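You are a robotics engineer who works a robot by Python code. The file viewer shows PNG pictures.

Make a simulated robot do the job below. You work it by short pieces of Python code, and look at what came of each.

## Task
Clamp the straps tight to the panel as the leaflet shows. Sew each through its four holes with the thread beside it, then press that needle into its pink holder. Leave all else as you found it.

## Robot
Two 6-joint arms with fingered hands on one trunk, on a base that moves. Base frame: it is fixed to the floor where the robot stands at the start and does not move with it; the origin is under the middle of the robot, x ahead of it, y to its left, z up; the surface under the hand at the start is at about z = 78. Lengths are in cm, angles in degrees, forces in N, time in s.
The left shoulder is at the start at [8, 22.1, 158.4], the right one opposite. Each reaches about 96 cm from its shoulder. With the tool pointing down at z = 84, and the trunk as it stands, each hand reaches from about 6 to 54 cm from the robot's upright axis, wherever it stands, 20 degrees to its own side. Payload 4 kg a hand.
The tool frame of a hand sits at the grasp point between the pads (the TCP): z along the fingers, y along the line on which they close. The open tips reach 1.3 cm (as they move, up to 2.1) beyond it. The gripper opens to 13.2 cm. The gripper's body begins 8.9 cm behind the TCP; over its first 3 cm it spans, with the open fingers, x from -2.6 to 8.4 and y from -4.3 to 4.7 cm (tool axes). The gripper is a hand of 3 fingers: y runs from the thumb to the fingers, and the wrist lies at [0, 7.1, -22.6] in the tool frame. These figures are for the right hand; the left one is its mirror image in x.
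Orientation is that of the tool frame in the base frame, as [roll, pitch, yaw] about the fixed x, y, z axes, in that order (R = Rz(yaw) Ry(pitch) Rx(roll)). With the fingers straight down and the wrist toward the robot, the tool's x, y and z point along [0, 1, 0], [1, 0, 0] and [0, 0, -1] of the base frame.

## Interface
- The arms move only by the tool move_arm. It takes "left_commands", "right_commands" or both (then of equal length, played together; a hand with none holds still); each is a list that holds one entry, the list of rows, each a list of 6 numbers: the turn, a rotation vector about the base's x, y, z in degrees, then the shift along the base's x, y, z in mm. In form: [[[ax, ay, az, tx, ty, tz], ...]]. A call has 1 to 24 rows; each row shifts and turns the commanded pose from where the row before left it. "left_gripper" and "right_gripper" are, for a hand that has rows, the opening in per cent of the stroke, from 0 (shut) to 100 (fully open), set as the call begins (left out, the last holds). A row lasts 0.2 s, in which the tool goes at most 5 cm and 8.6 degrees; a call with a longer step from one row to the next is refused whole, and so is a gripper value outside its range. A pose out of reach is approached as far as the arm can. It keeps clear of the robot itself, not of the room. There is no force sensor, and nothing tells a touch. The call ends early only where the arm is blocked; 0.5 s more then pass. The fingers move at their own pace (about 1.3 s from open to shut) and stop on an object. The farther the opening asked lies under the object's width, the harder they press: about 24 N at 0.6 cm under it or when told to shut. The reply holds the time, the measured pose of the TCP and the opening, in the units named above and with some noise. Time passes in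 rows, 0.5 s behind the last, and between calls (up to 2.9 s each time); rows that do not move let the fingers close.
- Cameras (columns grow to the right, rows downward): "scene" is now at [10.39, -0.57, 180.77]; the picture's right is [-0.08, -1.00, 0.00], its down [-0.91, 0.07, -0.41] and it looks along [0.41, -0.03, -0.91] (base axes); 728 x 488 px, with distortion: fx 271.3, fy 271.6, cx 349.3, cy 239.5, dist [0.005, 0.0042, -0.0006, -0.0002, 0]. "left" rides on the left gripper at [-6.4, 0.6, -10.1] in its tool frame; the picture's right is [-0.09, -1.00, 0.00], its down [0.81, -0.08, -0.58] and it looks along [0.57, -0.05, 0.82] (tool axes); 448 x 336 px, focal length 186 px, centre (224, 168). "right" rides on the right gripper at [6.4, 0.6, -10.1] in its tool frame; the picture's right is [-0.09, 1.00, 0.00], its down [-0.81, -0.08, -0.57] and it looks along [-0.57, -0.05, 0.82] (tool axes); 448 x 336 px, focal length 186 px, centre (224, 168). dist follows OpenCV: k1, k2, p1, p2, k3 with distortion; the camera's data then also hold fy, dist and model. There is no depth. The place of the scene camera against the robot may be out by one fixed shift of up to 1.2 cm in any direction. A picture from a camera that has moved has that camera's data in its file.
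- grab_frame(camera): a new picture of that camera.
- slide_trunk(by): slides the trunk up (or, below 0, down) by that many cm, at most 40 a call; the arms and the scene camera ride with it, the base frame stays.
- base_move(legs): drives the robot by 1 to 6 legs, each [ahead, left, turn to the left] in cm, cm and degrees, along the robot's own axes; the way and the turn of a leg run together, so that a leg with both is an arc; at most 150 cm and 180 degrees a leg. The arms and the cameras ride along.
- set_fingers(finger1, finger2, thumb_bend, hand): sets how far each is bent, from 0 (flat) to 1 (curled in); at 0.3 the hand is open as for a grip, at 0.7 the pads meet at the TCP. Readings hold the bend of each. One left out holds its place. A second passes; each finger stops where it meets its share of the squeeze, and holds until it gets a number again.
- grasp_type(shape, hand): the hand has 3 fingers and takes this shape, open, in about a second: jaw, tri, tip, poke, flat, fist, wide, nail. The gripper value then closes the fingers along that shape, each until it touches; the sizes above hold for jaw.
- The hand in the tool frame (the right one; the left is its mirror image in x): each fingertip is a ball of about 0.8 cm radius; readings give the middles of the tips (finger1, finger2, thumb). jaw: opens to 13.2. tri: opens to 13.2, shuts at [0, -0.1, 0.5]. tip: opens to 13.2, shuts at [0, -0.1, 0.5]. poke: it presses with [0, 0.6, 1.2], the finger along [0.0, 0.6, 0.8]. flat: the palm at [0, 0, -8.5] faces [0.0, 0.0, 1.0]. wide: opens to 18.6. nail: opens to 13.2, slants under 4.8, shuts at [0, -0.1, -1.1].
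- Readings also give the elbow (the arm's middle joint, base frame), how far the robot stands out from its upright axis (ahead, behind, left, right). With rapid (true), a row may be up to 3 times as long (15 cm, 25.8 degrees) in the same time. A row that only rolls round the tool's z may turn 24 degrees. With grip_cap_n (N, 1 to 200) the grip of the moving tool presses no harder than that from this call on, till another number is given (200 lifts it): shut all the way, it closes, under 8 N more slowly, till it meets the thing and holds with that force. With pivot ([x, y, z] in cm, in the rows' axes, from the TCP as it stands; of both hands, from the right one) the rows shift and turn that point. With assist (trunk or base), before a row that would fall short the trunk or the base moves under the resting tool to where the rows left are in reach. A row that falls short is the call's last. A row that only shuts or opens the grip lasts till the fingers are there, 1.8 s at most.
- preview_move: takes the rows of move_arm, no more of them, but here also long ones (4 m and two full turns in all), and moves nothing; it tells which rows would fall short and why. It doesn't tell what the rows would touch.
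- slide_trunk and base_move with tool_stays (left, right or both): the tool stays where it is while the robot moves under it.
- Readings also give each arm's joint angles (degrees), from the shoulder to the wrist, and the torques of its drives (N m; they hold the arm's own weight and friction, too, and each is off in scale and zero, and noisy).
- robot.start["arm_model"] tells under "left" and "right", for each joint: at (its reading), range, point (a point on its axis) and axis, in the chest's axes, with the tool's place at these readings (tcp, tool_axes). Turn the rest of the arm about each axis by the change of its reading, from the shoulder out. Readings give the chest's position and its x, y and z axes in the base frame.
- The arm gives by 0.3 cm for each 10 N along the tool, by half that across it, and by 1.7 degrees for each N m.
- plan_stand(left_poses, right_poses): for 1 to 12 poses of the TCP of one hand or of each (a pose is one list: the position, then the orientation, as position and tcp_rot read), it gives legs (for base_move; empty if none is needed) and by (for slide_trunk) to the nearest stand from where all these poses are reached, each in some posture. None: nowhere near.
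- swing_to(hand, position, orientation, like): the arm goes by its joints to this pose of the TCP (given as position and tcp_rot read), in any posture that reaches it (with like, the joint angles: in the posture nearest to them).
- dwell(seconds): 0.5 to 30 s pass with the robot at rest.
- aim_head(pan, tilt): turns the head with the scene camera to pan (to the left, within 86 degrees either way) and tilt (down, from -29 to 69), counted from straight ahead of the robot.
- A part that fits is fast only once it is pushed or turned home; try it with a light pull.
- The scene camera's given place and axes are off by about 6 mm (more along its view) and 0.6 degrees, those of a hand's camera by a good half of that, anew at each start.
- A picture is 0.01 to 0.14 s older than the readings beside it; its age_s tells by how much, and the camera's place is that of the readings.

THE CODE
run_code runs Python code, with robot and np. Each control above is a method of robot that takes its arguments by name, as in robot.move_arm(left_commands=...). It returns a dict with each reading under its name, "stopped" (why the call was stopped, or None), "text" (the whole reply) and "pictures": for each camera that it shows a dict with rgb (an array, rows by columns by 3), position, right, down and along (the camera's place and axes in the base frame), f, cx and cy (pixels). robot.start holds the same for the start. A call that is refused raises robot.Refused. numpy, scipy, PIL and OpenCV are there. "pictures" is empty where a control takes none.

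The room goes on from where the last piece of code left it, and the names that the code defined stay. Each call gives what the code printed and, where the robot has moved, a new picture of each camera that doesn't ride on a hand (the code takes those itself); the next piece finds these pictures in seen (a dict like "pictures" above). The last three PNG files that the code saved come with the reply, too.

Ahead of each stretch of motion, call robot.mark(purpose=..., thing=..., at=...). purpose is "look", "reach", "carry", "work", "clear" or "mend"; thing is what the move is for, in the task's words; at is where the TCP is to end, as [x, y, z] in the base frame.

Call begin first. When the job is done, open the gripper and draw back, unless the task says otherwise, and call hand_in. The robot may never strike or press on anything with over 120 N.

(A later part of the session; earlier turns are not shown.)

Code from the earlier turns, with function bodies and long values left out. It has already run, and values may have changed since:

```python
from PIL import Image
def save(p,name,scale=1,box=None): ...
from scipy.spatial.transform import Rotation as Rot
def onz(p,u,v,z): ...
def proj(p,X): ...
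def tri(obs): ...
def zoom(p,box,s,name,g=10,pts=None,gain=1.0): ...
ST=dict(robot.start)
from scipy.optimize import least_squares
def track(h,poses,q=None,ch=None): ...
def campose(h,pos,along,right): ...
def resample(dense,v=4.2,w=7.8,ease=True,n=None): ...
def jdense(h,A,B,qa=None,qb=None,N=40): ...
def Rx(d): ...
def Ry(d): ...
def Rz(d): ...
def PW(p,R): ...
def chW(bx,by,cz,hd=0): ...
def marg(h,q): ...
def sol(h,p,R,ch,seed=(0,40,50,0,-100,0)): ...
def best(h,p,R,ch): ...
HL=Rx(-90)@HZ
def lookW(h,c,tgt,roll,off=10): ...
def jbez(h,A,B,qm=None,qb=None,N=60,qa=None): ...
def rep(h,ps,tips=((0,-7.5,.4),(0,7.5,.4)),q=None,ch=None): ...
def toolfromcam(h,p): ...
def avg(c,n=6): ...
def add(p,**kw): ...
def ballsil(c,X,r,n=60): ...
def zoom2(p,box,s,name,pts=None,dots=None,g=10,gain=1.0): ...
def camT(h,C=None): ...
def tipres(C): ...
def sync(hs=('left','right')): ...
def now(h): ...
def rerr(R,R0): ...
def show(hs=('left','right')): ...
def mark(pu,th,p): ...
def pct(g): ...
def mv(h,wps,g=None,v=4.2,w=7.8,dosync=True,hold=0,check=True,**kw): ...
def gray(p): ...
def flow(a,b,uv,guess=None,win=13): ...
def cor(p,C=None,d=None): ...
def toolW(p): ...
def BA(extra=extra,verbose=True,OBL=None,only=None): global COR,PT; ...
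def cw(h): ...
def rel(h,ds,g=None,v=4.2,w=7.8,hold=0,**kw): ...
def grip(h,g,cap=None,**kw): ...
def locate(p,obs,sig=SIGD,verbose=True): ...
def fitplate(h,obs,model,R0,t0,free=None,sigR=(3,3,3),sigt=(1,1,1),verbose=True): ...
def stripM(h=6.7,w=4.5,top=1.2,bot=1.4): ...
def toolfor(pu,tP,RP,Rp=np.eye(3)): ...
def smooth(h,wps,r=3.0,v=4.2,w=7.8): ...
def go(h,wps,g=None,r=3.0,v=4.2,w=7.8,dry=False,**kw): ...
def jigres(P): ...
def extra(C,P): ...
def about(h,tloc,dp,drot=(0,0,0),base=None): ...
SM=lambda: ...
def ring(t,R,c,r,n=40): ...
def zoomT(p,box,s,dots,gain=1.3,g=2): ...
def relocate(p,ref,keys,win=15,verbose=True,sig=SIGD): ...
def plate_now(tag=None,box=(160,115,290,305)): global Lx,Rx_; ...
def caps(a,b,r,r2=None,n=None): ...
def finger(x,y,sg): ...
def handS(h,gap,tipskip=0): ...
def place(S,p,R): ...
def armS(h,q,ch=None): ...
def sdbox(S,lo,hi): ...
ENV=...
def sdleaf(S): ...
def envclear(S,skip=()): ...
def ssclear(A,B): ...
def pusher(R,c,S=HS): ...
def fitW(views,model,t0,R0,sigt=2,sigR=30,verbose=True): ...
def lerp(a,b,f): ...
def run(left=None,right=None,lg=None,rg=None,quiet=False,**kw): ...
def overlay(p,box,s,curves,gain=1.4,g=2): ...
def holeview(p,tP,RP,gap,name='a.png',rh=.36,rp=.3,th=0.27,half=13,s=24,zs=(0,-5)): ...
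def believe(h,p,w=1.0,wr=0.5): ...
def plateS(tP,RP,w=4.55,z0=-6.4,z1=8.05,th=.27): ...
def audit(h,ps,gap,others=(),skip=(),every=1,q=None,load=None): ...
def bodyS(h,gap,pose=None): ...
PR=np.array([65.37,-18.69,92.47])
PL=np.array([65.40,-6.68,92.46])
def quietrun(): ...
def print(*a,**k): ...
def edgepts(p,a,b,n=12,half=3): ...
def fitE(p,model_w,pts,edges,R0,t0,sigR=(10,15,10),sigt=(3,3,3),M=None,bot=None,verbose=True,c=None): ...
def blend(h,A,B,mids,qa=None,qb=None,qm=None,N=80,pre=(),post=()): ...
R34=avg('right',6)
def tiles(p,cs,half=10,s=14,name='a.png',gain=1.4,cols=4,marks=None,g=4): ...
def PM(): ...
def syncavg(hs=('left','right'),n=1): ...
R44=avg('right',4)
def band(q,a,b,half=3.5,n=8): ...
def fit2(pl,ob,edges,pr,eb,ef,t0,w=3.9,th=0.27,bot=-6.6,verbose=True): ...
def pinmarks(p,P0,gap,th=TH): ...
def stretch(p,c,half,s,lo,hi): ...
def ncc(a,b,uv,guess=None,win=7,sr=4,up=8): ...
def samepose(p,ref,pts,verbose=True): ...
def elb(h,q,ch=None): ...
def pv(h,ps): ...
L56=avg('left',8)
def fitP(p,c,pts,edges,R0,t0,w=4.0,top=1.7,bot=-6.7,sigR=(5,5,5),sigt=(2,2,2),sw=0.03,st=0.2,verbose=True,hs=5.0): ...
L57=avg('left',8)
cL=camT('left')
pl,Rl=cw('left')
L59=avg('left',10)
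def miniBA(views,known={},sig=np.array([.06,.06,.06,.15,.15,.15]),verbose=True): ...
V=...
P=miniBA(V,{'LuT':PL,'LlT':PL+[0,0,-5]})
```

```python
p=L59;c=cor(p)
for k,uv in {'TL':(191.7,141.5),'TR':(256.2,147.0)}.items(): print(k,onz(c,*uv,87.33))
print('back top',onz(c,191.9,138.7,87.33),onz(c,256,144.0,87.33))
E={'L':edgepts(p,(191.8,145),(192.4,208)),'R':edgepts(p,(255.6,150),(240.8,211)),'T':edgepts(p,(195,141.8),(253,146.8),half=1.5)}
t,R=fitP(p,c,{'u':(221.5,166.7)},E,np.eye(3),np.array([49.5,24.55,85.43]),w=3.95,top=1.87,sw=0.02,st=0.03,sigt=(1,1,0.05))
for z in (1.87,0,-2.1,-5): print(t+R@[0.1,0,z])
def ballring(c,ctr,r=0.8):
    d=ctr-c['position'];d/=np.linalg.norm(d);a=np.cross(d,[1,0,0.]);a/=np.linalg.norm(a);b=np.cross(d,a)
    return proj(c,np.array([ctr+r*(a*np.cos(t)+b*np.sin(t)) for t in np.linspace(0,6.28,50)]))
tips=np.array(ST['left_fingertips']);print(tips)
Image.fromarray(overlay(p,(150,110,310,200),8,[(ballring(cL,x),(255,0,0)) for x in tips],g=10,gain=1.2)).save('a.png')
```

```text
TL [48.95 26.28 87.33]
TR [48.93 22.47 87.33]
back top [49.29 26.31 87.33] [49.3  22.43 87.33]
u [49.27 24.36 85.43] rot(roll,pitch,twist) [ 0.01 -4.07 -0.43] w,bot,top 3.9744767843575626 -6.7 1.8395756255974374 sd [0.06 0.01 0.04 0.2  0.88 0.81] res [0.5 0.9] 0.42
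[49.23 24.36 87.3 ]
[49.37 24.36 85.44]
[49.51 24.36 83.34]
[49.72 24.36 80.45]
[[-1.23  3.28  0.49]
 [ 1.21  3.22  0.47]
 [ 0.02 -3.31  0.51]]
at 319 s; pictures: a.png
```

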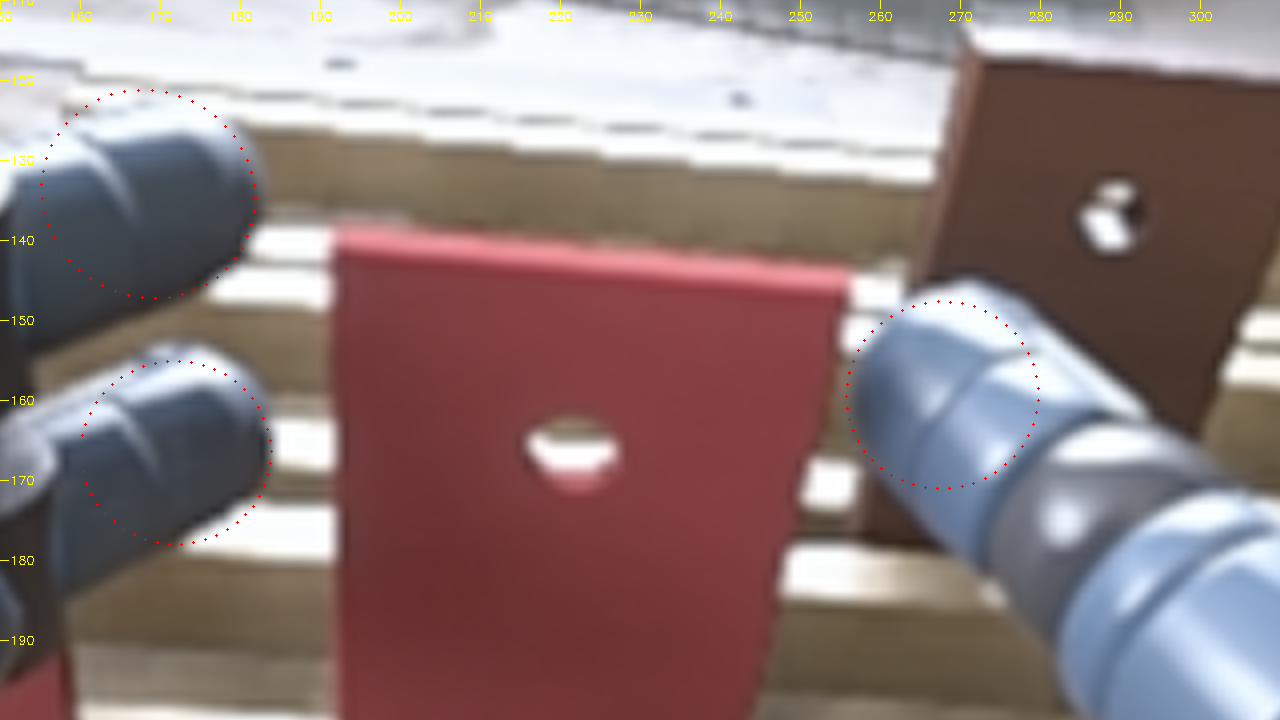

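```python
Rg=Ry(-4)@HL
mv('left',[((49.12,24.27,83.35),Rg)],v=1.2,w=3,dosync=False,hold=1)
L60=avg('left',10);zoom(L60,(160,80,300,210),7,'a.png',gain=1.3);print(ST['left_fingertips'])
```

```text
t 323.4
left W [49.27 24.37 83.36] err [0.15 0.1  0.01] rot err [-0.24  0.21 -0.04] gap 4.72 q [ 40.3 -14.2 107.3  92.9 -81.    0.2]
[[-1.23, 3.21, 0.51], [1.28, 3.09, 0.48], [-0.01, -3.17, 0.36]]
at 324 s; pictures: scene, a.png
```

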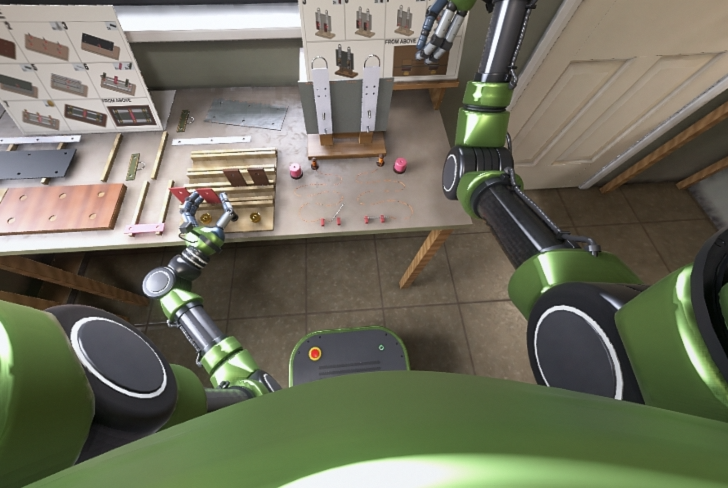

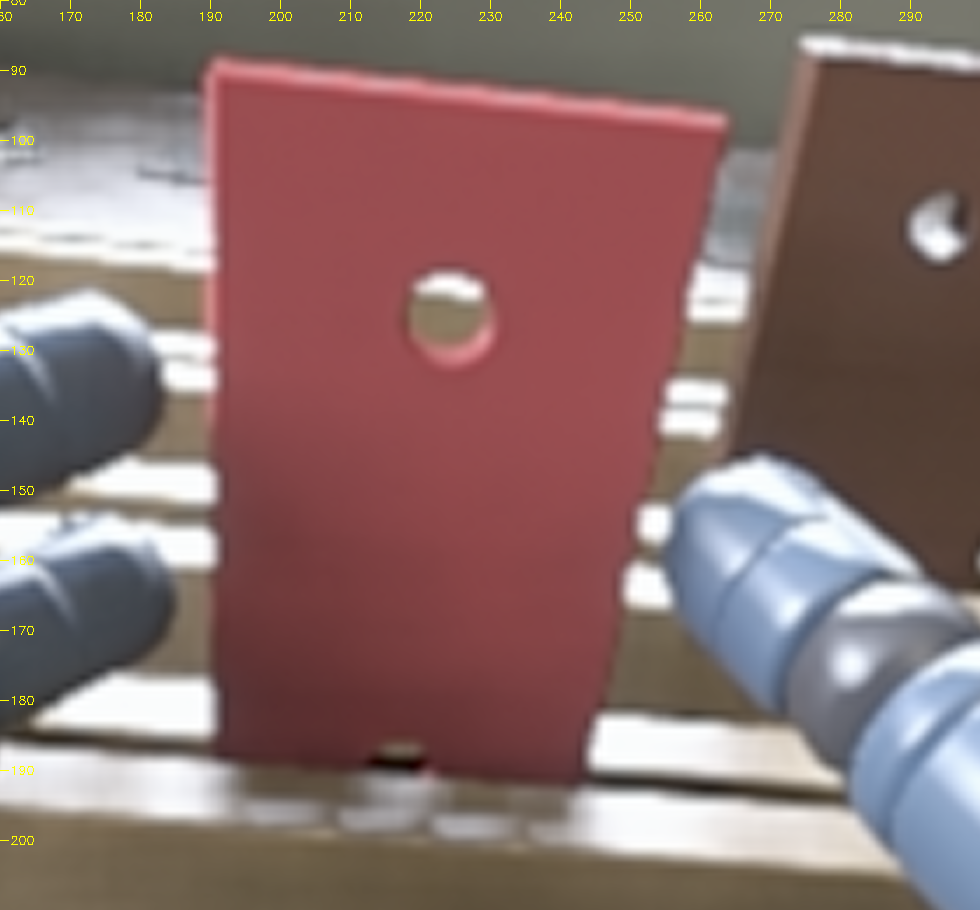

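```python
p=L60
def segs(p,a,b,vs,half=2.5):
    a=np.array(a,float);b=np.array(b,float);out=[]
    for v0,v1 in vs:
        f=lambda v:a+(b-a)*(v-a[1])/(b[1]-a[1]);out+=list(edgepts(p,f(v0),f(v1),3,half))
    return np.array(out)
E={'L':segs(p,(189.6,92),(190.4,186),[(121,125),(139,143),(165,174)]),'R':segs(p,(263.5,99),(243.5,190),[(100,115),(144,150),(170,179)]),'T':edgepts(p,(195,91.5),(260,98.3),half=1.3)}
print(E['L'].round(1).tolist(),E['R'].round(1).tolist())
for w in (3.95,4.0):
  tP,RP=fitP(p,cL,{'u':(224.3,125.5),'l':(216.7,185.8,0.5)},E,HL.T,np.array([-2.2,0,0.3]),w=w,top=1.87,sw=0.01,st=0.1,hs=4.64)
  print([ (tP+RP@[0.15,0,z]).round(2) for z in (-0.9,-2.1,-3.3)])
tP,RP=fitP(p,cL,{'u':(224.3,125.5),'l':(216.7,185.8,0.5)},E,HL.T,np.array([-2.2,0,0.3]),w=w,top=1.87,sw=0.2,st=0.1,hs=4.64)
print([ (tP+RP@[0.15,0,z]).round(2) for z in (-0.9,-2.1,-3.3)])
```

```text
[[190.7, 121.0], [190.7, 123.0], [190.7, 125.0], [190.6, 139.0], [190.5, 141.0], [189.8, 143.0], [190.3, 165.0], [190.1, 169.5], [189.8, 174.0]] [[262.7, 99.9], [262.1, 107.6], [260.5, 115.1], [254.4, 144.2], [253.6, 147.1], [253.0, 150.2], [248.8, 170.2], [247.7, 174.7], [246.8, 179.2]]
u [-2.28 -0.11  0.16] rot(roll,pitch,twist) [ 0.49  1.57 -0.34] w,bot,top 3.9628806753862276 -6.7 1.7401485729811037 sd [0.03 0.01 0.07 0.21 0.75 1.51] res [-0.1 -0.2  1.8  1.3] 0.59
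[array([-1.37, -0.1 ,  0.29]), array([-0.17, -0.09,  0.25]), array([ 1.02, -0.08,  0.22])]
u [-2.22 -0.12  0.29] rot(roll,pitch,twist) [ 0.54  2.16 -0.23] w,bot,top 4.0089316502922765 -6.7 1.7595580362120447 sd [0.03 0.01 0.07 0.21 0.76 1.56] res [ 0.  -0.1  1.8  0.9] 0.54
[array([-1.32, -0.11,  0.41]), array([-0.12, -0.1 ,  0.36]), array([ 1.08, -0.08,  0.32])]
u [-2.11 -0.13  0.57] rot(roll,pitch,twist) [0.64 3.43 0.03] w,bot,top 4.10973878302221 -6.7 1.8028331689624224 sd [0.08 0.02 0.19 0.23 1.14 1.68] res [0.2 0.2 1.9 0.1] 0.5
[array([-1.2 , -0.12,  0.66]), array([-0.  , -0.11,  0.59]), array([ 1.2 , -0.09,  0.52])]
at 324 s; pictures: none, as the robot has not moved
```

```python
save(L60,'b.png',2.5)
cs=[proj(cor(L60),P[k]) for k in ('b2u','n1','c2','hL','b1u','n2')]
print(np.round(cs,1))
Image.fromarray(np.vstack([tiles(L60,cs+[(190,90),(263,98)],half=10,s=8,cols=8,name=None),
tiles(L60,[(224.3,125.5),(217,188)],half=10,s=32,cols=2,name=None),tiles(L59,[(221.5,166.7),(216,212)],half=10,s=32,cols=2,name=None)])).save('a.png')
```

```text
[[364.3 121.4]
 [172.5 245.8]
 [297.9 244.3]
 [388.2 147.5]
 [293.4 113.7]
 [408.6 265.8]]
at 324 s; pictures: b.png, a.png
```

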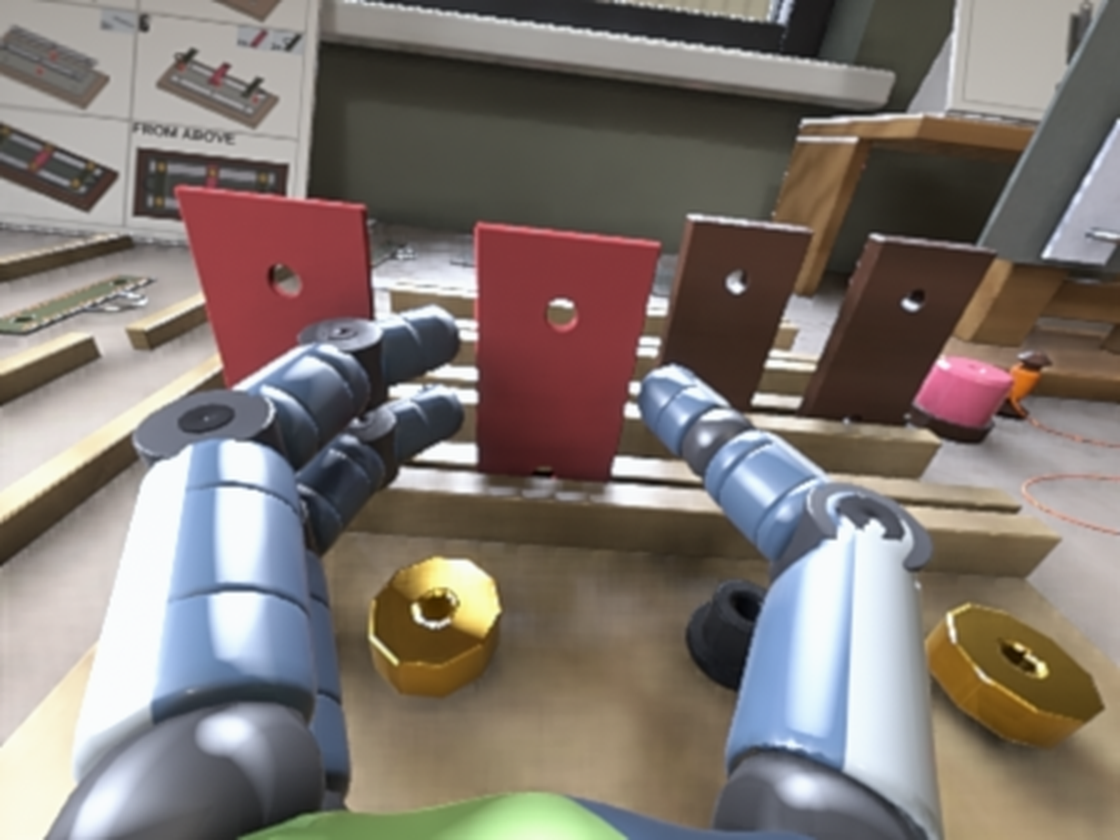

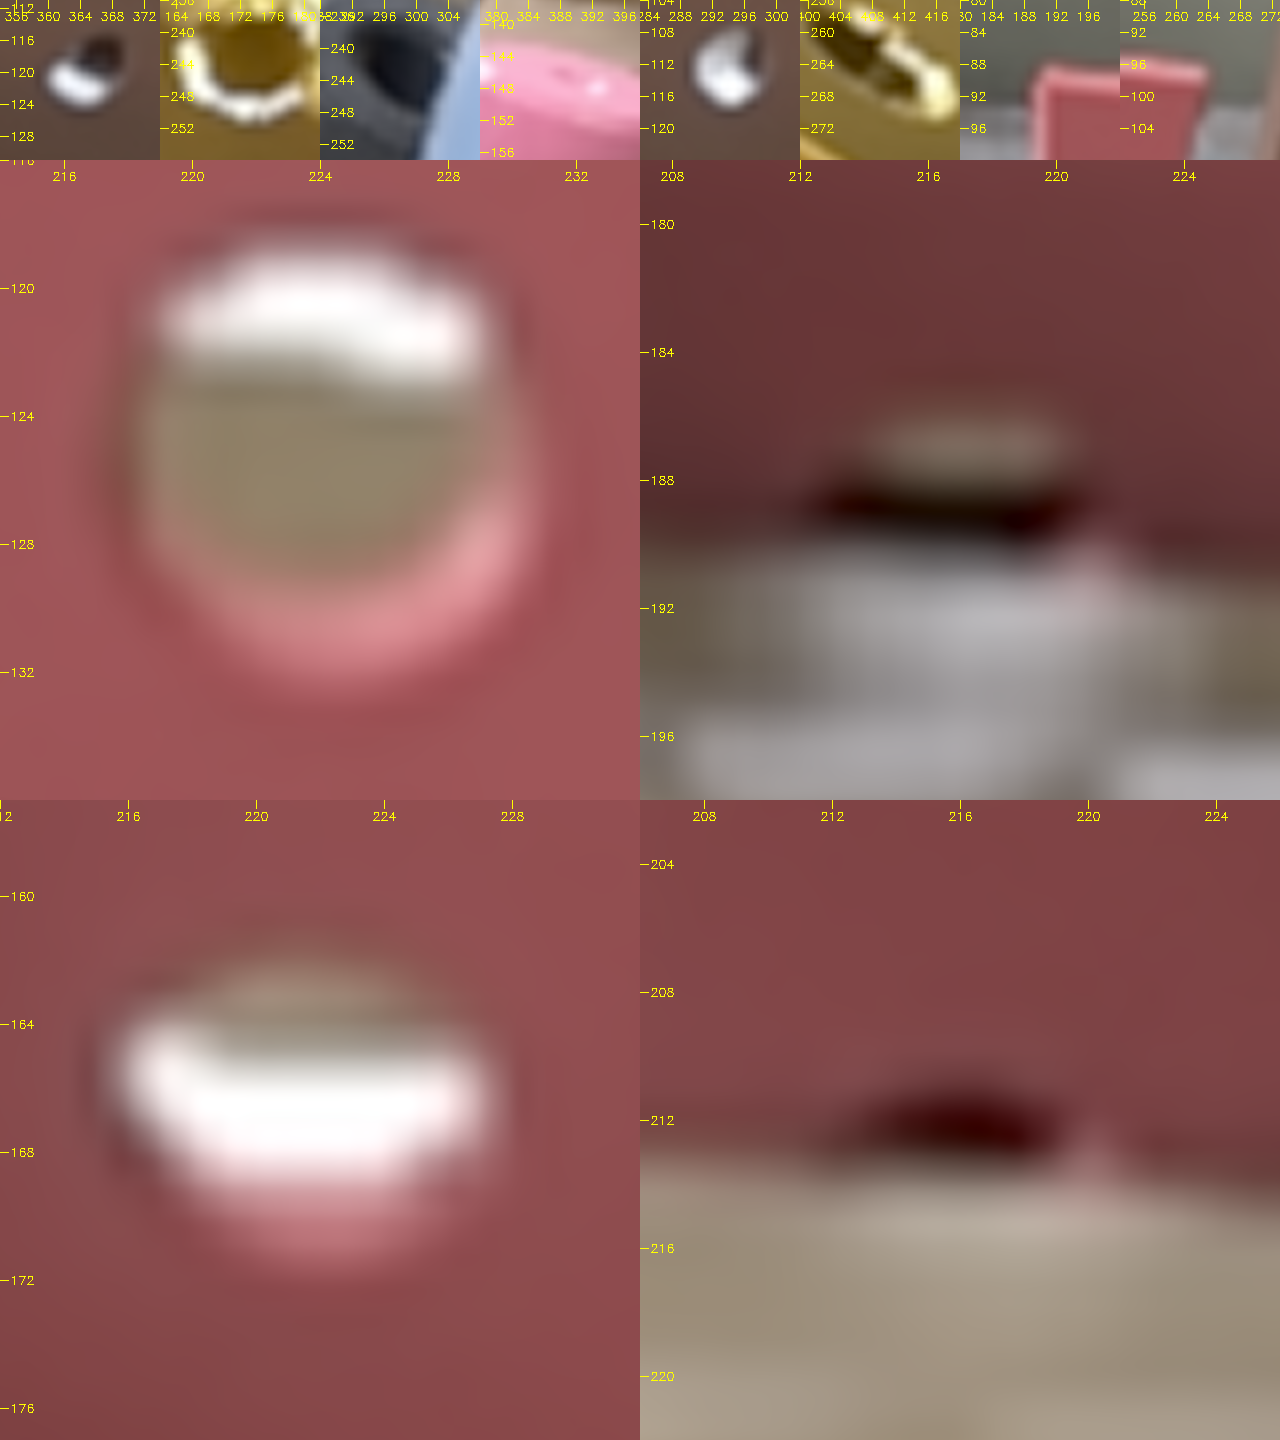

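```python
V[2][1].update({'TL2':(191.6,141.5),'TR2':(256.2,147.0),'u2':(221.5,166.7,.3),'l2':(216.3,210.9)})
V2=V+[(L60,{'b2u':(365.3,120.1),'n1':(173.3,243.6),'c2':(298,241.8,1),'hL':(388.3,146.3),'b1u':(294.3,112.5),'n2':(409,263.8),'TL2':(189.4,90.7),'TR2':(263.8,98.5),'u2':(224.4,125.7,.3),'l2':(217,185.9)})]
P=miniBA(V2,{'LuT':PL,'LlT':PL+[0,0,-5]})
t,R=toolW(L60);print(t)
for k in ('TL2','TR2','u2','l2'): print(k,R.T@(P[k]-t))
print(np.linalg.norm(P['TL2']-P['TR2']),np.linalg.norm(P['u2']-P['l2']))
```

```text
cam 0 [ 0.01 -0.01  0.03  0.04  0.04 -0.09]
cam 1 [ 0.13 -0.04  0.02 -0.04 -0.02  0.09]
cam 2 [-0.04  0.   -0.01  0.12 -0.1  -0.06]
cam 3 [-0.01  0.01  0.01  0.02  0.02 -0.01]
cam 4 [-0.03 -0.02  0.01 -0.04  0.06  0.04]
cam 5 [-0.04  0.04 -0.07 -0.06  0.08 -0.02]
TL [49.46 26.53 87.35] sd [0.07 0.04 0.05] [[0.1, -0.4], [-0.2, 0.2], [0.1, -0.2]]
TL2 [48.98 26.3  87.34] sd [0.17 0.05 0.07] [[-0.7, -0.0], [0.6, 0.0]]
TR [49.46 22.59 87.35] sd [0.07 0.04 0.04] [[-0.1, -0.1], [0.2, 0.2], [-0.0, 0.3]]
TR2 [48.96 22.4  87.34] sd [0.16 0.05 0.07] [[0.5, 0.1], [-0.4, -0.1]]
b1u [54.53 18.27 85.52] sd [0.3  0.13 0.11] [[0.2, 0.0], [-0.1, -0.0], [-0.1, -0.0]]
b2u [54.46 11.94 85.5 ] sd [0.19 0.15 0.09] [[-0.2, 0.2], [0.1, 0.2], [0.3, -0.3], [-0.2, 0.0]]
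c2 [45.48 19.49 80.32] sd [0.05 0.04 0.08] [[0.2, -0.4], [-0.7, 0.4], [-0.0, 0.1], [-0.2, 0.0], [-0.0, 0.2], [0.7, 0.6]]
hL [59.67  3.14 81.4 ] sd [0.33 0.34 0.18] [[0.1, 0.2], [-0.2, -0.2], [-0.1, -0.2], [0.2, 0.2]]
l2 [49.24 24.39 81.11] sd [0.21 0.04 0.2 ] [[0.1, 0.0], [-0.1, -0.0]]
n1 [45.03 26.56 80.18] sd [0.06 0.04 0.1 ] [[0.1, 0.4], [-0.1, -0.3], [-0.3, -0.1], [0.0, -0.1], [0.3, 0.1]]
n2 [44.57 13.44 80.22] sd [0.04 0.06 0.07] [[0.2, -0.5], [-0.6, 0.4], [0.2, -0.2], [0.1, 0.0]]
u [49.64 24.55 85.47] sd [0.17 0.04 0.1 ] [[-0.2, -0.0], [0.1, 0.0]]
u2 [49.1  24.33 85.6 ] sd [0.14 0.04 0.08] [[0.4, 0.0], [-0.3, -0.0]]
[49.23 24.41 83.28]
TL2 [-4.07  1.86  0.01]
TR2 [-4.06 -2.03 -0.01]
u2 [-2.32 -0.09  0.02]
l2 [ 2.17 -0.01 -0.13]
3.8927086285215524 4.492156367184303
at 324 s; pictures: none, as the robot has not moved
```

```python
pl,Rl=cw('left');tg=(pl+[-0.2,-0.08,0],Ry(1.2)@Rl)
run(left=[PW(*tg)]*2,quiet=True)
r=grip('left',0,cap=6);show(['left'])
L61=avg('left',10);zoom(L61,(160,80,300,210),7,'a.png',gain=1.3);
```

```text
t 328.2 gap 3.77 [[-1.23, 2.57, 0.47], [1.18, 2.64, 0.55], [-0.02, -2.61, 0.34]] [0.59, 0.59, 0.59]
left W [48.94 24.21 83.26] err [ 0.02  0.02 -0.09] rot err [-0.18  0.23 -0.04] gap 3.77 q [ 40.5 -14.5 108.3  91.9 -81.2   1.8]
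at 328 s; pictures: scene, a.png
```

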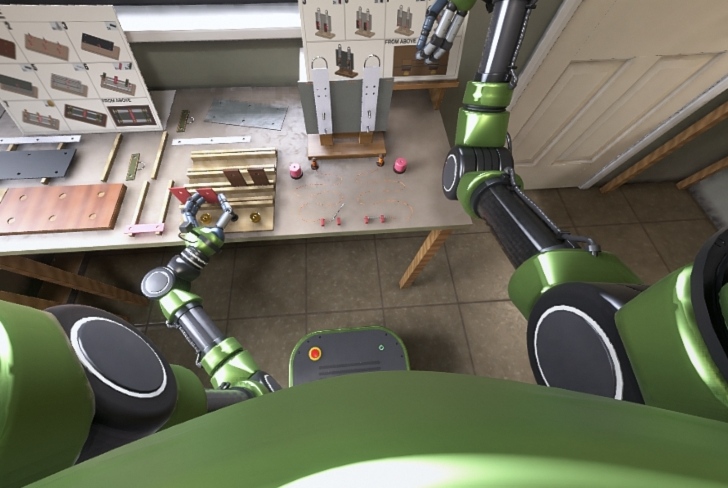

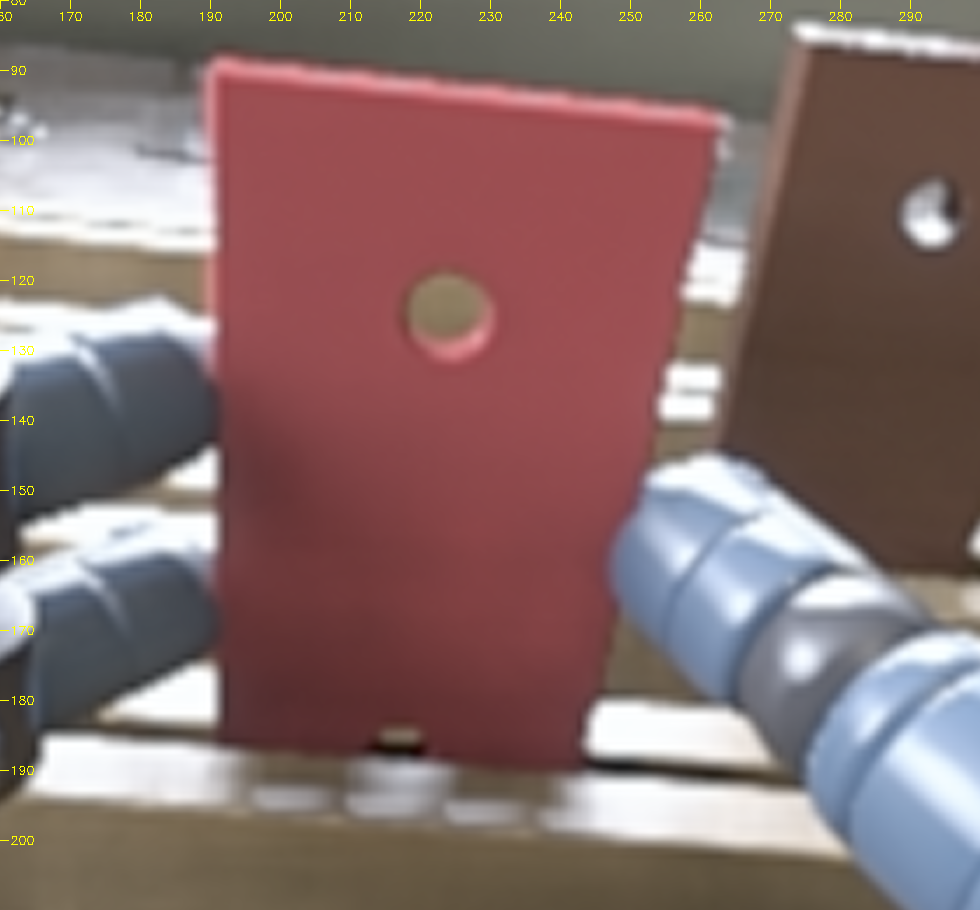

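```python
mark('carry','first red pad',(67.0,-18.7,90.3))
rel('left',[(-0.12,0,2.6)],v=1.0)
print(ST['left_fingertips'])
L62=avg('left',10);zoom(L62,(160,80,300,220),7,'a.png',gain=1.3);
```

```text
t 329.5
left W [48.8  24.1  85.95] err [-0.   -0.09  0.  ] rot err [-0.2   0.22 -0.05] gap 3.76 q [ 40.6 -14.8 113.   91.2 -81.2   6.2]
[[-1.23, 2.57, 0.47], [1.18, 2.64, 0.55], [-0.02, -2.61, 0.34]]
at 330 s; pictures: scene, a.png
```

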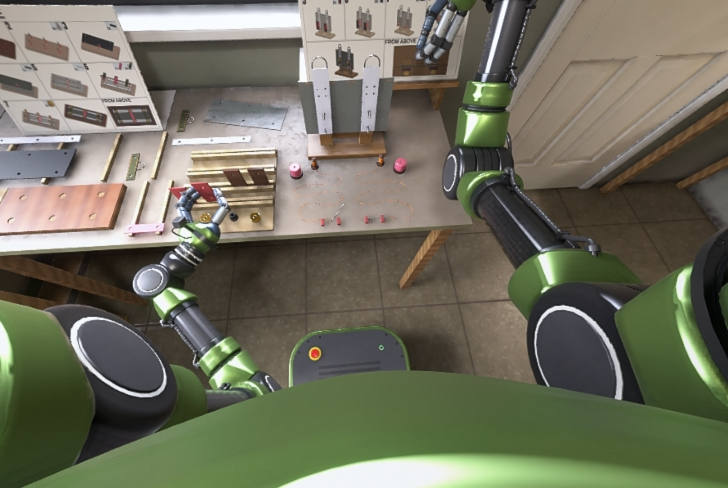

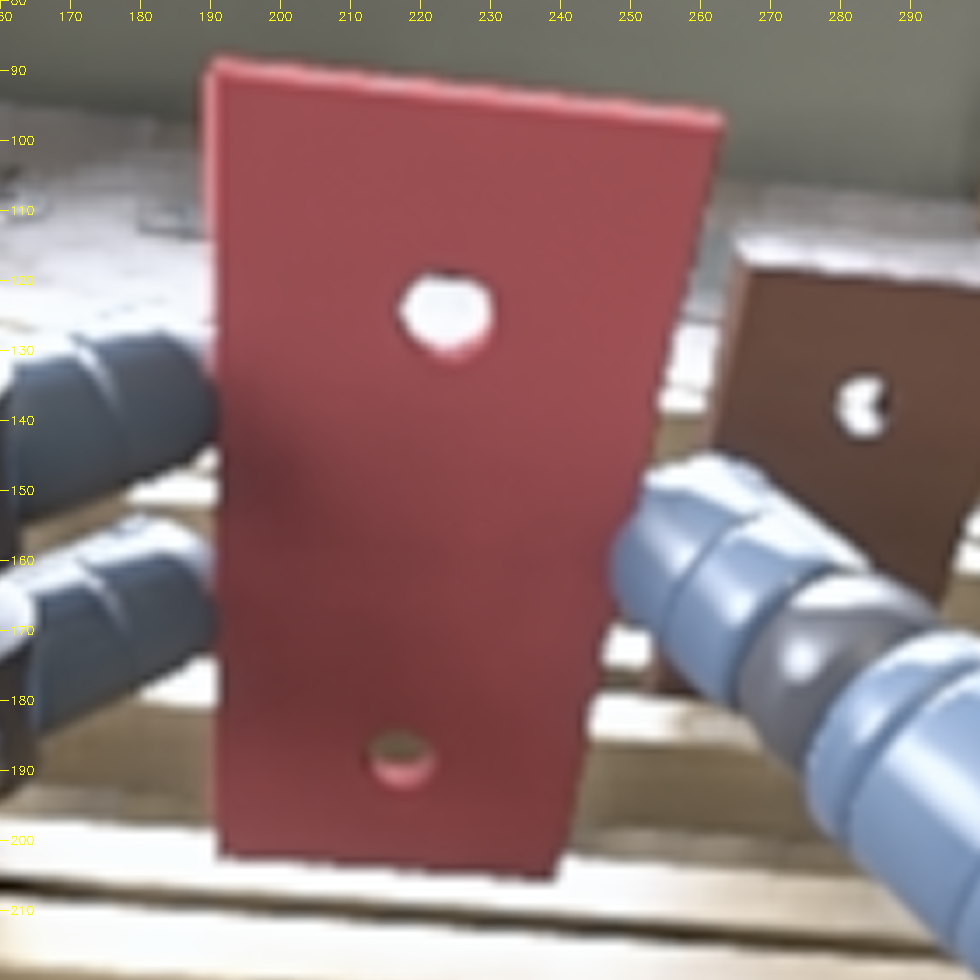

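```python
p=L62
E={'L':segs(p,(189.6,92),(190.9,200),[(94,104),(180,190)]),'R':segs(p,(263.0,99),(239.5,205),[(100,118),(172,178),(188,198)]),'T':edgepts(p,(195,91.5),(260,98.3),half=1.3),'B':edgepts(p,(195,202.6),(236,205.6))}
tP,RP=fitP(p,cL,{'u':(224.0,125.2),'l':(217.2,188.5)},E,HL.T,np.array([-2.2,0,0.3]),w=3.95,top=1.8,bot=-6.8,sw=0.1,st=0.1)
print([ (tP+RP@[0.15,0,z]).round(2) for z in (-0.9,-2.1,-3.3)])
for k in ('red','brown'): pass
ENV['red']=((49.0,28.7,78),(49.9,33,87.4))
tg=toolfor(PR+[-1.2-0.3,0,0],tP,RP)
ps=smooth('left',[((49.5,21,89.5),HL),((51.5,14,90.5),HL),((58,0,90.4),tg[1]),((62.6,-14,90.3),tg[1]),tg],r=3,v=3.5)
Q,E_=track('left',ps);print([elb('left',q).tolist() for q in Q])
audit('left',ps,3.8,others=[bodyS('right',2.4)],load=plateS(tP,RP,4,-6.8,1.8,.3))
```

```text
u [-2.34 -0.06  0.03] rot(roll,pitch,twist) [ 0.12 -1.45 -0.27] w,bot,top 3.8958794003528117 -6.7479807159588745 1.7336365964179494 sd [0.06 0.01 0.12 0.11 0.63 0.71] res [-1.2  0.1 -0.2 -0.3] 0.72
[array([-1.45, -0.06,  0.2 ]), array([-0.25, -0.06,  0.23]), array([ 0.95, -0.06,  0.26])]
[[2.4, 18.4, -37.2], [1.5, 18.4, -37.1], [0.5, 18.8, -36.9], [-0.2, 19.5, -36.9], [-0.1, 20.6, -36.9], [0.7, 21.6, -37.1], [2.0, 22.3, -37.3], [3.7, 22.6, -37.5], [5.5, 22.6, -37.6], [7.3, 22.2, -37.7], [9.1, 21.4, -37.6], [11.0, 20.4, -37.4], [12.9, 19.1, -37.1], [14.7, 17.6, -36.6], [15.5, 16.7, -36.3]]
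[49.  23.1 87.2] [ 38. -15. 116.  89. -79.  10.]  env 1.1 red [31.1] load 2.2 rails [53.0]
[49.6 20.6 89.2] [ 33. -16. 121.  86. -74.  15.]  env 3.1 red [31.1] load 4.0 brown [50.0]
[50.5 17.4 90. ] [ 26. -17. 124.  83. -68.  18.]  env 2.7 brown [31.1] load 3.2 brown [46.7]
[51.5 14.3 90.4] [ 19. -18. 125.  80. -61.  19.]  env 2.1 brown [31.2] load 2.2 brown [43.4]
[52.8 11.2 90.5] [ 12. -17. 124.  77. -55.  22.]  env 1.4 brown [31.2] load 0.9 brown [40.2]
[54.2  8.1 90.5] [  5. -16. 123.  73. -48.  25.]  env 1.1 brown [31.2] load -0.3 brown [37.1]
[55.6  5.1 90.4] [ -1. -14. 122.  68. -43.  29.]  env 1.1 brown [31.2] load 2.9 brown [34.0]
[57.   2.  90.4] [ -7. -11. 120.  63. -38.  34.]  env 2.4 brown [29.6] load 4.6 holdL [31.0]
[58.3 -1.1 90.4] [-13.  -8. 117.  57. -34.  39.]  env 4.9 brown [26.9] load 4.6 holdL [28.1]
[59.4 -4.2 90.4] [-18.  -6. 115.  51. -30.  44.]  env 5.0 pinLu [24.3] load 4.3 bobL [25.2]
[60.4 -7.4 90.3] [-22.  -2. 111.  44. -27.  50.]  env 4.0 pinLu [21.9] load 4.5 bobL [22.5]
[ 61.5 -10.6  90.3] [-26.   1. 108.  38. -24.  55.]  env 2.8 pinLu [19.6] load 4.0 pinLl [19.9]
[ 62.5 -13.8  90.3] [-29.   4. 104.  31. -22.  61.]  env 2.8 pinRu [17.6] load 3.7 pinRu [17.6]
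[ 63.4 -17.   90.2] [-33.   8.  99.  24. -20.  68.]  env 1.8 pinRu [15.8] load 1.6 pinRu [15.7]
[ 63.8 -18.6  90.1] [-34.  10.  97.  21. -19.  71.]  env 2.1 pinRu [14.9] load 1.2 pinRu [14.9]
at 330 s; pictures: none, as the robot has not moved
```

```python
ps=smooth('left',[((49.3,21.5,89.5),HL),((51.2,14,90.5),HL),((51.8,5,90.4),HL),((62.2,-13,90.3),tg[1]),tg],r=3,v=3.5)
Q,E_=track('left',ps);print([elb('left',q).tolist() for q in Q][:7])
audit('left',ps,3.8,load=plateS(tP,RP,4,-6.8,1.8,.3),every=2)
run(left=ps+[ps[-1]])
L63=avg('left',10);save(L63,'b.png',2.5)
```

```text
[[2.5, 18.4, -37.2], [1.5, 18.4, -37.1], [0.3, 18.7, -36.9], [-0.7, 19.4, -36.7], [-1.6, 20.3, -36.6], [-2.0, 21.5, -36.5], [-1.2, 22.6, -36.7]]
[49.  23.2 87.3] [ 38. -15. 116.  89. -79.  10.]  env 1.0 red [] load 2.4 rails []
[50.3 17.4 90. ] [ 27. -18. 124.  83. -68.  18.]  env 2.9 brown [] load 3.4 brown []
[51.4 10.7 90.5] [ 12. -19. 126.  78. -54.  21.]  env 2.2 brown [] load 2.3 brown []
[52.5  4.1 90.4] [ -4. -19. 125.  69. -40.  27.]  env 2.8 brown [] load 4.0 brown []
[55.8 -1.9 90.4] [-15. -12. 120.  56. -31.  38.]  env 6.1 brown [] load 5.0 holdL []
[59.2 -7.8 90.3] [-23.  -4. 113.  43. -26.  50.]  env 5.1 pinLu [] load 4.9 bobL []
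[ 62.3 -13.8  90.3] [-29.   4. 104.  31. -22.  62.]  env 3.0 pinRu [] load 3.8 pinRl []
[ 63.8 -18.6  90.1] [-34.  10.  97.  21. -19.  71.]  env 2.1 pinRu [] load 1.2 pinRu []
t 336.7
left W [ 63.88 -18.5   90.  ] err [ 0.1   0.13 -0.13] rot err [-0.05  0.03 -0.21] gap 3.76 q [-34.1   8.9  97.7  21.3 -18.4  70.7]
at 337 s; pictures: scene, b.png
```

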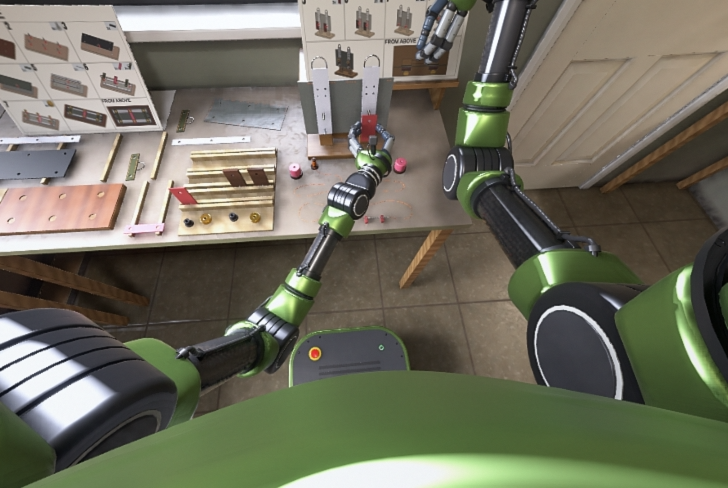

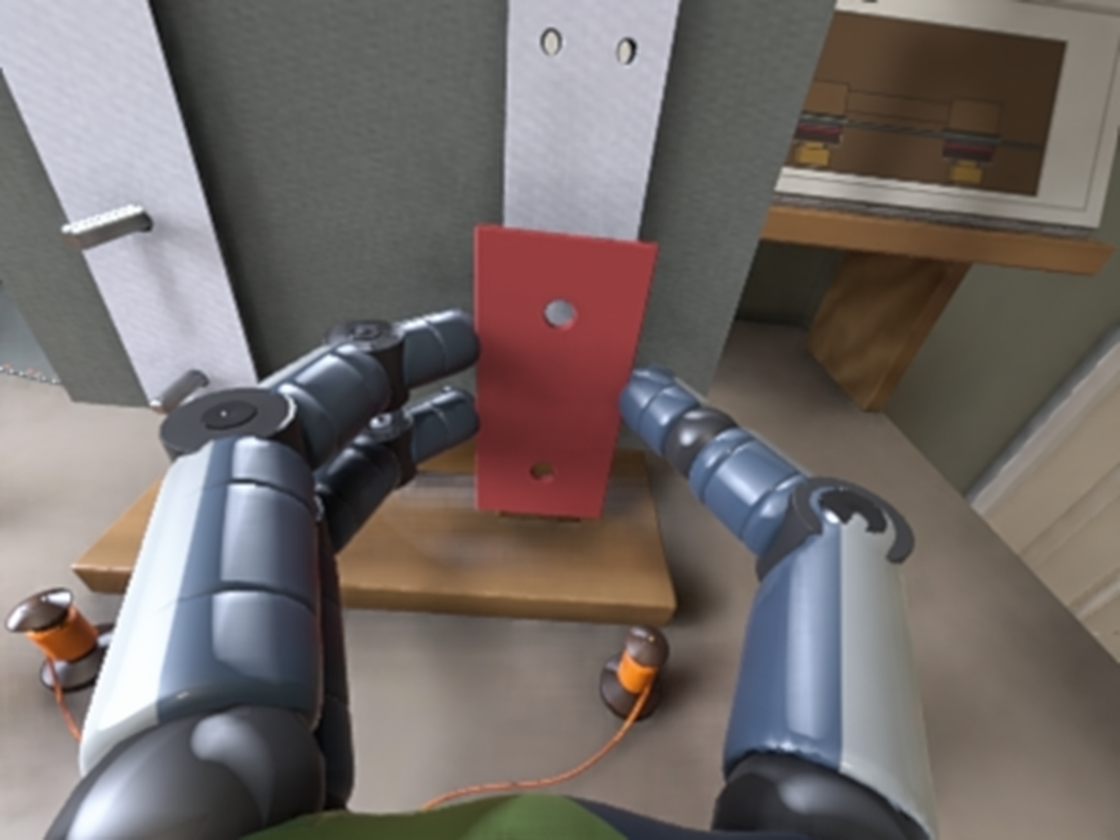

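```python
PT['sRc']=np.array([67.87,-17.79,97.43]);PT['sRd']=np.array([67.87,-19.59,97.43]);PT['sLc']=np.array([67.85,-5.78,97.43]);PT['sLd']=np.array([67.85,-7.58,97.43])
c=cor(L63);ks=['sRc','sRd','LuT','LlT','JFL','JFR']
cs=[proj(c,PT[k]) for k in ks];print(np.round(cs,1))
tiles(L63,cs+[(224,125),(217,188)],half=10,s=16,marks=[(cs,(0,255,0))],gain=1.1);
```

```text
[[219.4  15.3]
 [249.8  19.2]
 [ 28.1  95.4]
 [ 62.4 163.1]
 [ 28.  228.2]
 [269.5 242.3]]
at 337 s; pictures: a.png
```

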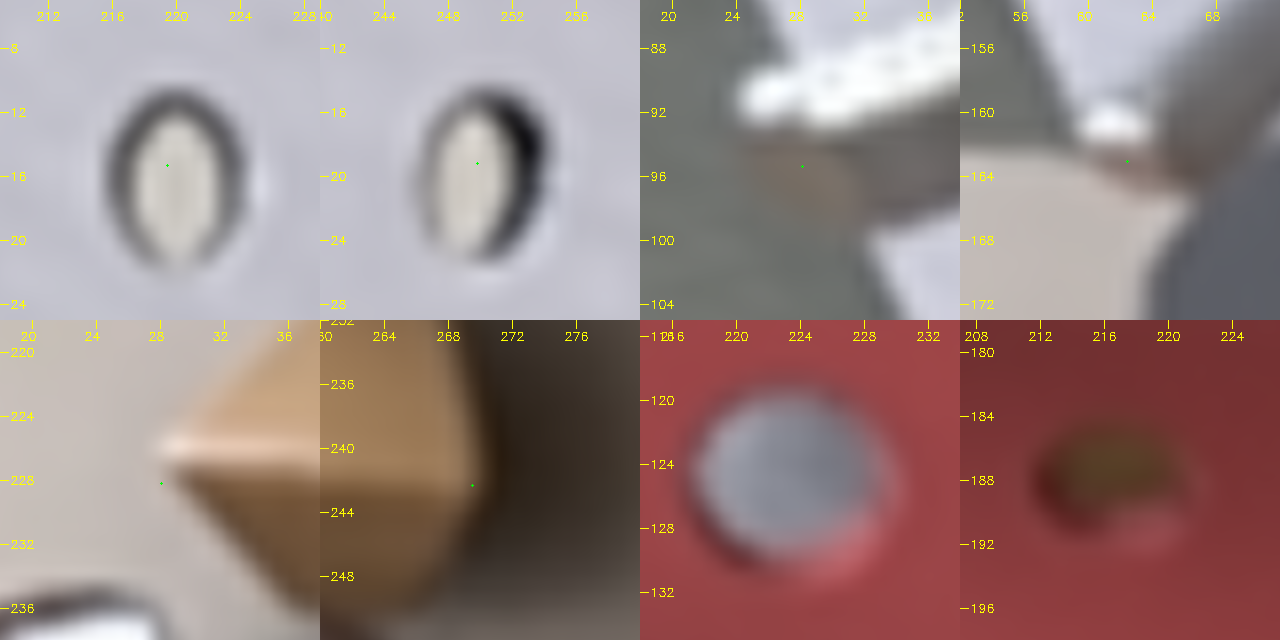

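```python
locate(L63,{'sRc':(220.0,16.3),'sRd':(250.1,20.0),'LuT':(28.5,95.3),'LlT':(62.7,162.7),'JFR':(270.3,242),'JFL':(28,227.3)})
p=L63
E={'L':edgepts(p,(189.5,94),(189.8,120)),'R':edgepts(p,(262.6,100),(254,142)),'T':edgepts(p,(205,92.5),(255,97.5),half=1.3),'B':edgepts(p,(195,203.4),(236,206.2))}
tP,RP=fitP(p,cL,{'u':(223.7,125.0),'l':(216.9,188.4)},E,HL.T,np.array([-2.2,0,0.1]),w=3.92,top=1.8,bot=-6.8,sw=0.05,st=0.1,sigR=(5,2,2))
t,R=toolW(p);print(t,cw('left')[0],rerr(R,cw('left')[1]),'hole',t+R@tP,Rot.from_matrix(R@RP).as_euler('zyx',degrees=True))
```

```text
locate [-0.03  0.01  0.03 -0.12  0.02  0.01] res px [-0.1 -0.4  0.1 -0.2  0.3 -0.   0.1  0.2 -1.   0.3  0.1  0.5]
u [-2.31 -0.04  0.13] rot(roll,pitch,twist) [ 0.07 -0.67  0.01] w,bot,top 3.9301590731111804 -6.795414805726222 1.7522385912595952 sd [0.07 0.01 0.18 0.22 1.06 0.79] res [-1.8 -0.1 -0.3 -0.1] 0.24
[ 63.86 -18.48  90.03] [ 63.78 -18.63  90.13] [-0.17  0.05 -0.2 ] hole [ 64.04 -18.5   92.34] [ 0.08  0.84 -0.22]
at 337 s; pictures: none, as the robot has not moved
```

```python
believe('left',p)
tg=toolfor(PR+[-0.25-0.28,0,0],tP,RP)
mv('left',[tg],v=0.5,w=1,dosync=False,hold=2)
L64=avg('left',12)
holeview(L64,tP,RP,0.25,'a.png',th=0.28);
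ks=['sRc','sRd','LuT','LlT','JFR']
f=ncc(L63,L64,[proj(cor(L63),PT[k]) for k in ks],[proj(cor(L64),PT[k]) for k in ks]);print(f)
locate(L64,{k:tuple(x[:2]) for k,x in zip(ks,f)})
t,R=toolW(L64);print('hole',t+R@tP-PR,t+R@(tP+RP@[0,0,-5])-PR)
```

```text
t 340.9
left W [ 64.67 -18.74  90.24] err [-0.02 -0.08  0.08] rot err [-0.06  0.11  0.2 ] gap 3.76 q [-33.8  10.   96.   23.4 -17.6  68.1]
[[215.    18.19   0.95]
 [247.    22.39   0.96]
 [ 15.03 101.16   0.93]
 [ 52.63 170.26   0.69]
 [268.77 251.23   0.99]]
locate [-0.03  0.01 -0.08 -0.07  0.02  0.02] res px [ 0.1  0.1 -0.2 -0.1 -0.  -0.   0.1  0.2 -0.1  0.1]
hole [-0.56 -0.05 -0.01] [-0.57 -0.07 -5.01]
at 341 s; pictures: scene, a.png
```

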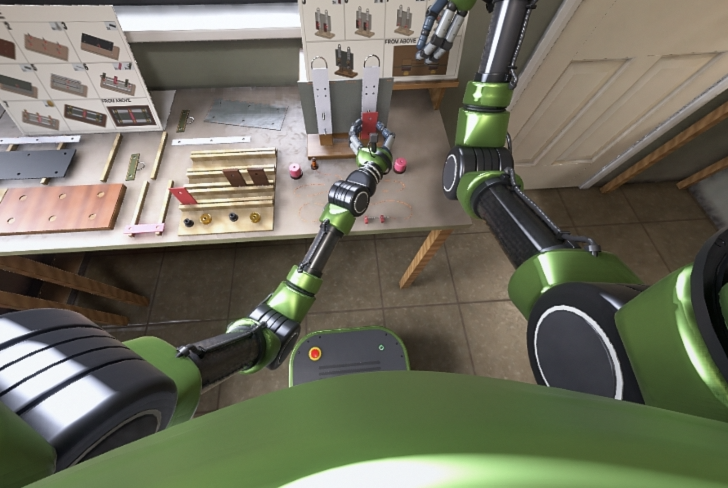

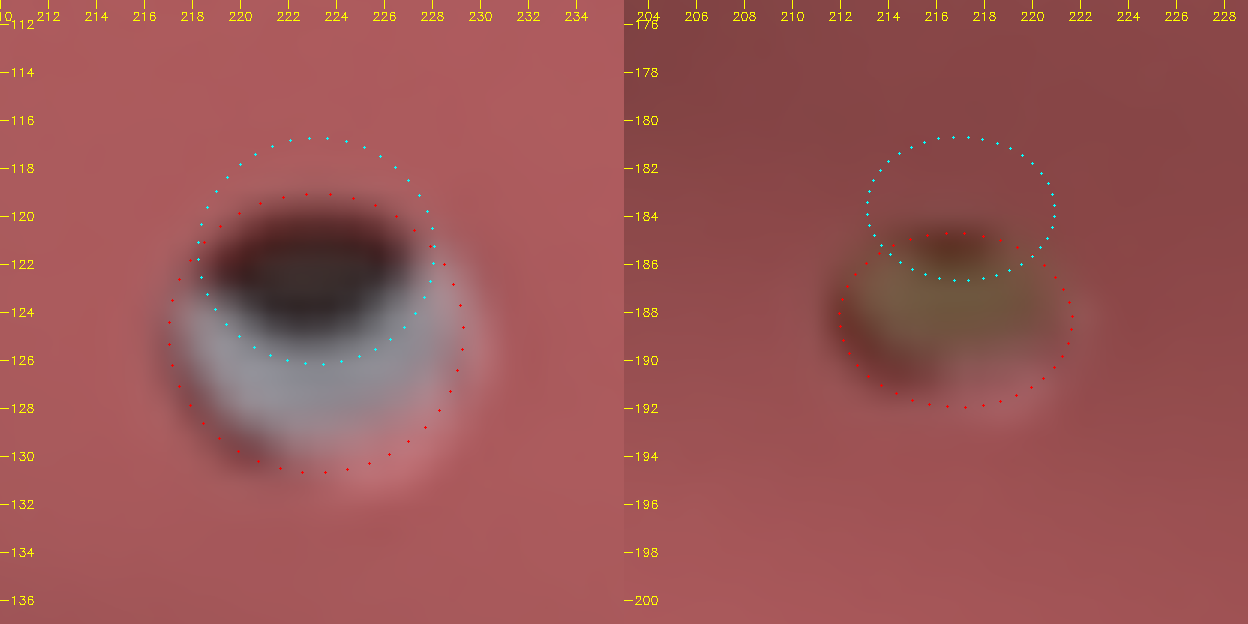

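```python
pl,Rl=cw('left')
run(left=[PW(pl+d,Rl) for d in ([0.1,0.04,0.01],[0.3,0.04,0.01],[0.55,0.04,0.01])])
L65=avg('left',10)
holeview(L65,tP,RP,-0.3,'a.png',th=0.28);
```

```text
t 345.1
left W [ 65.22 -18.67  90.17] err [-0.02 -0.06  0.  ] rot err [-0.07  0.2   0.13] gap 3.76 q [-33.4  10.7  95.2  24.8 -17.6  66.7]
at 345 s; pictures: scene, a.png
```

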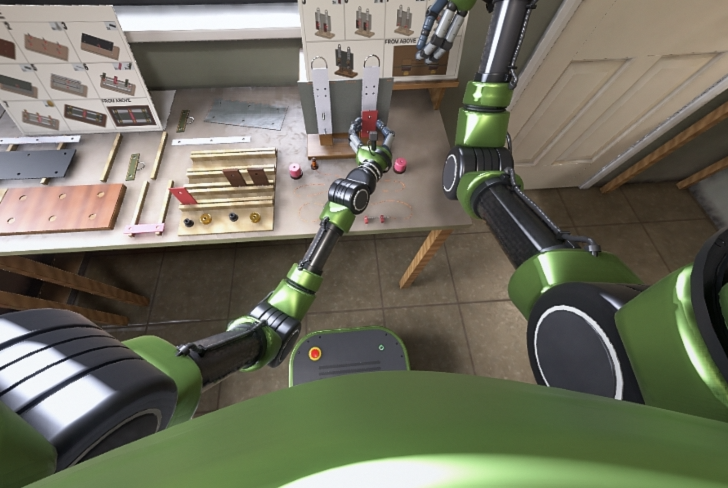

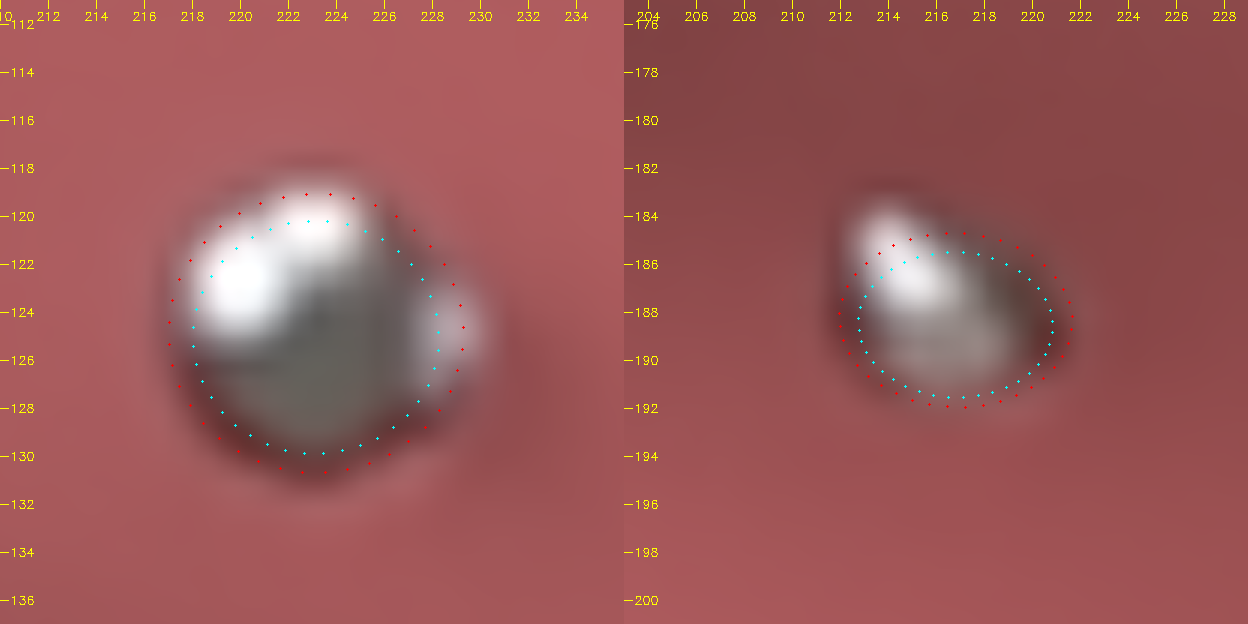

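```python
rel('left',[(1.55,0,0)],v=0.45)
L66=avg('left',6);save(L66,'a.png',2)
```

```text
t 349.7
left W [ 66.61 -18.61  90.28] err [-0.18  0.01  0.11] rot err [-0.14  0.11  0.18] gap 3.49 q [-32.3  12.7  92.6  28.7 -17.5  62.9]
at 350 s; pictures: scene, a.png
```

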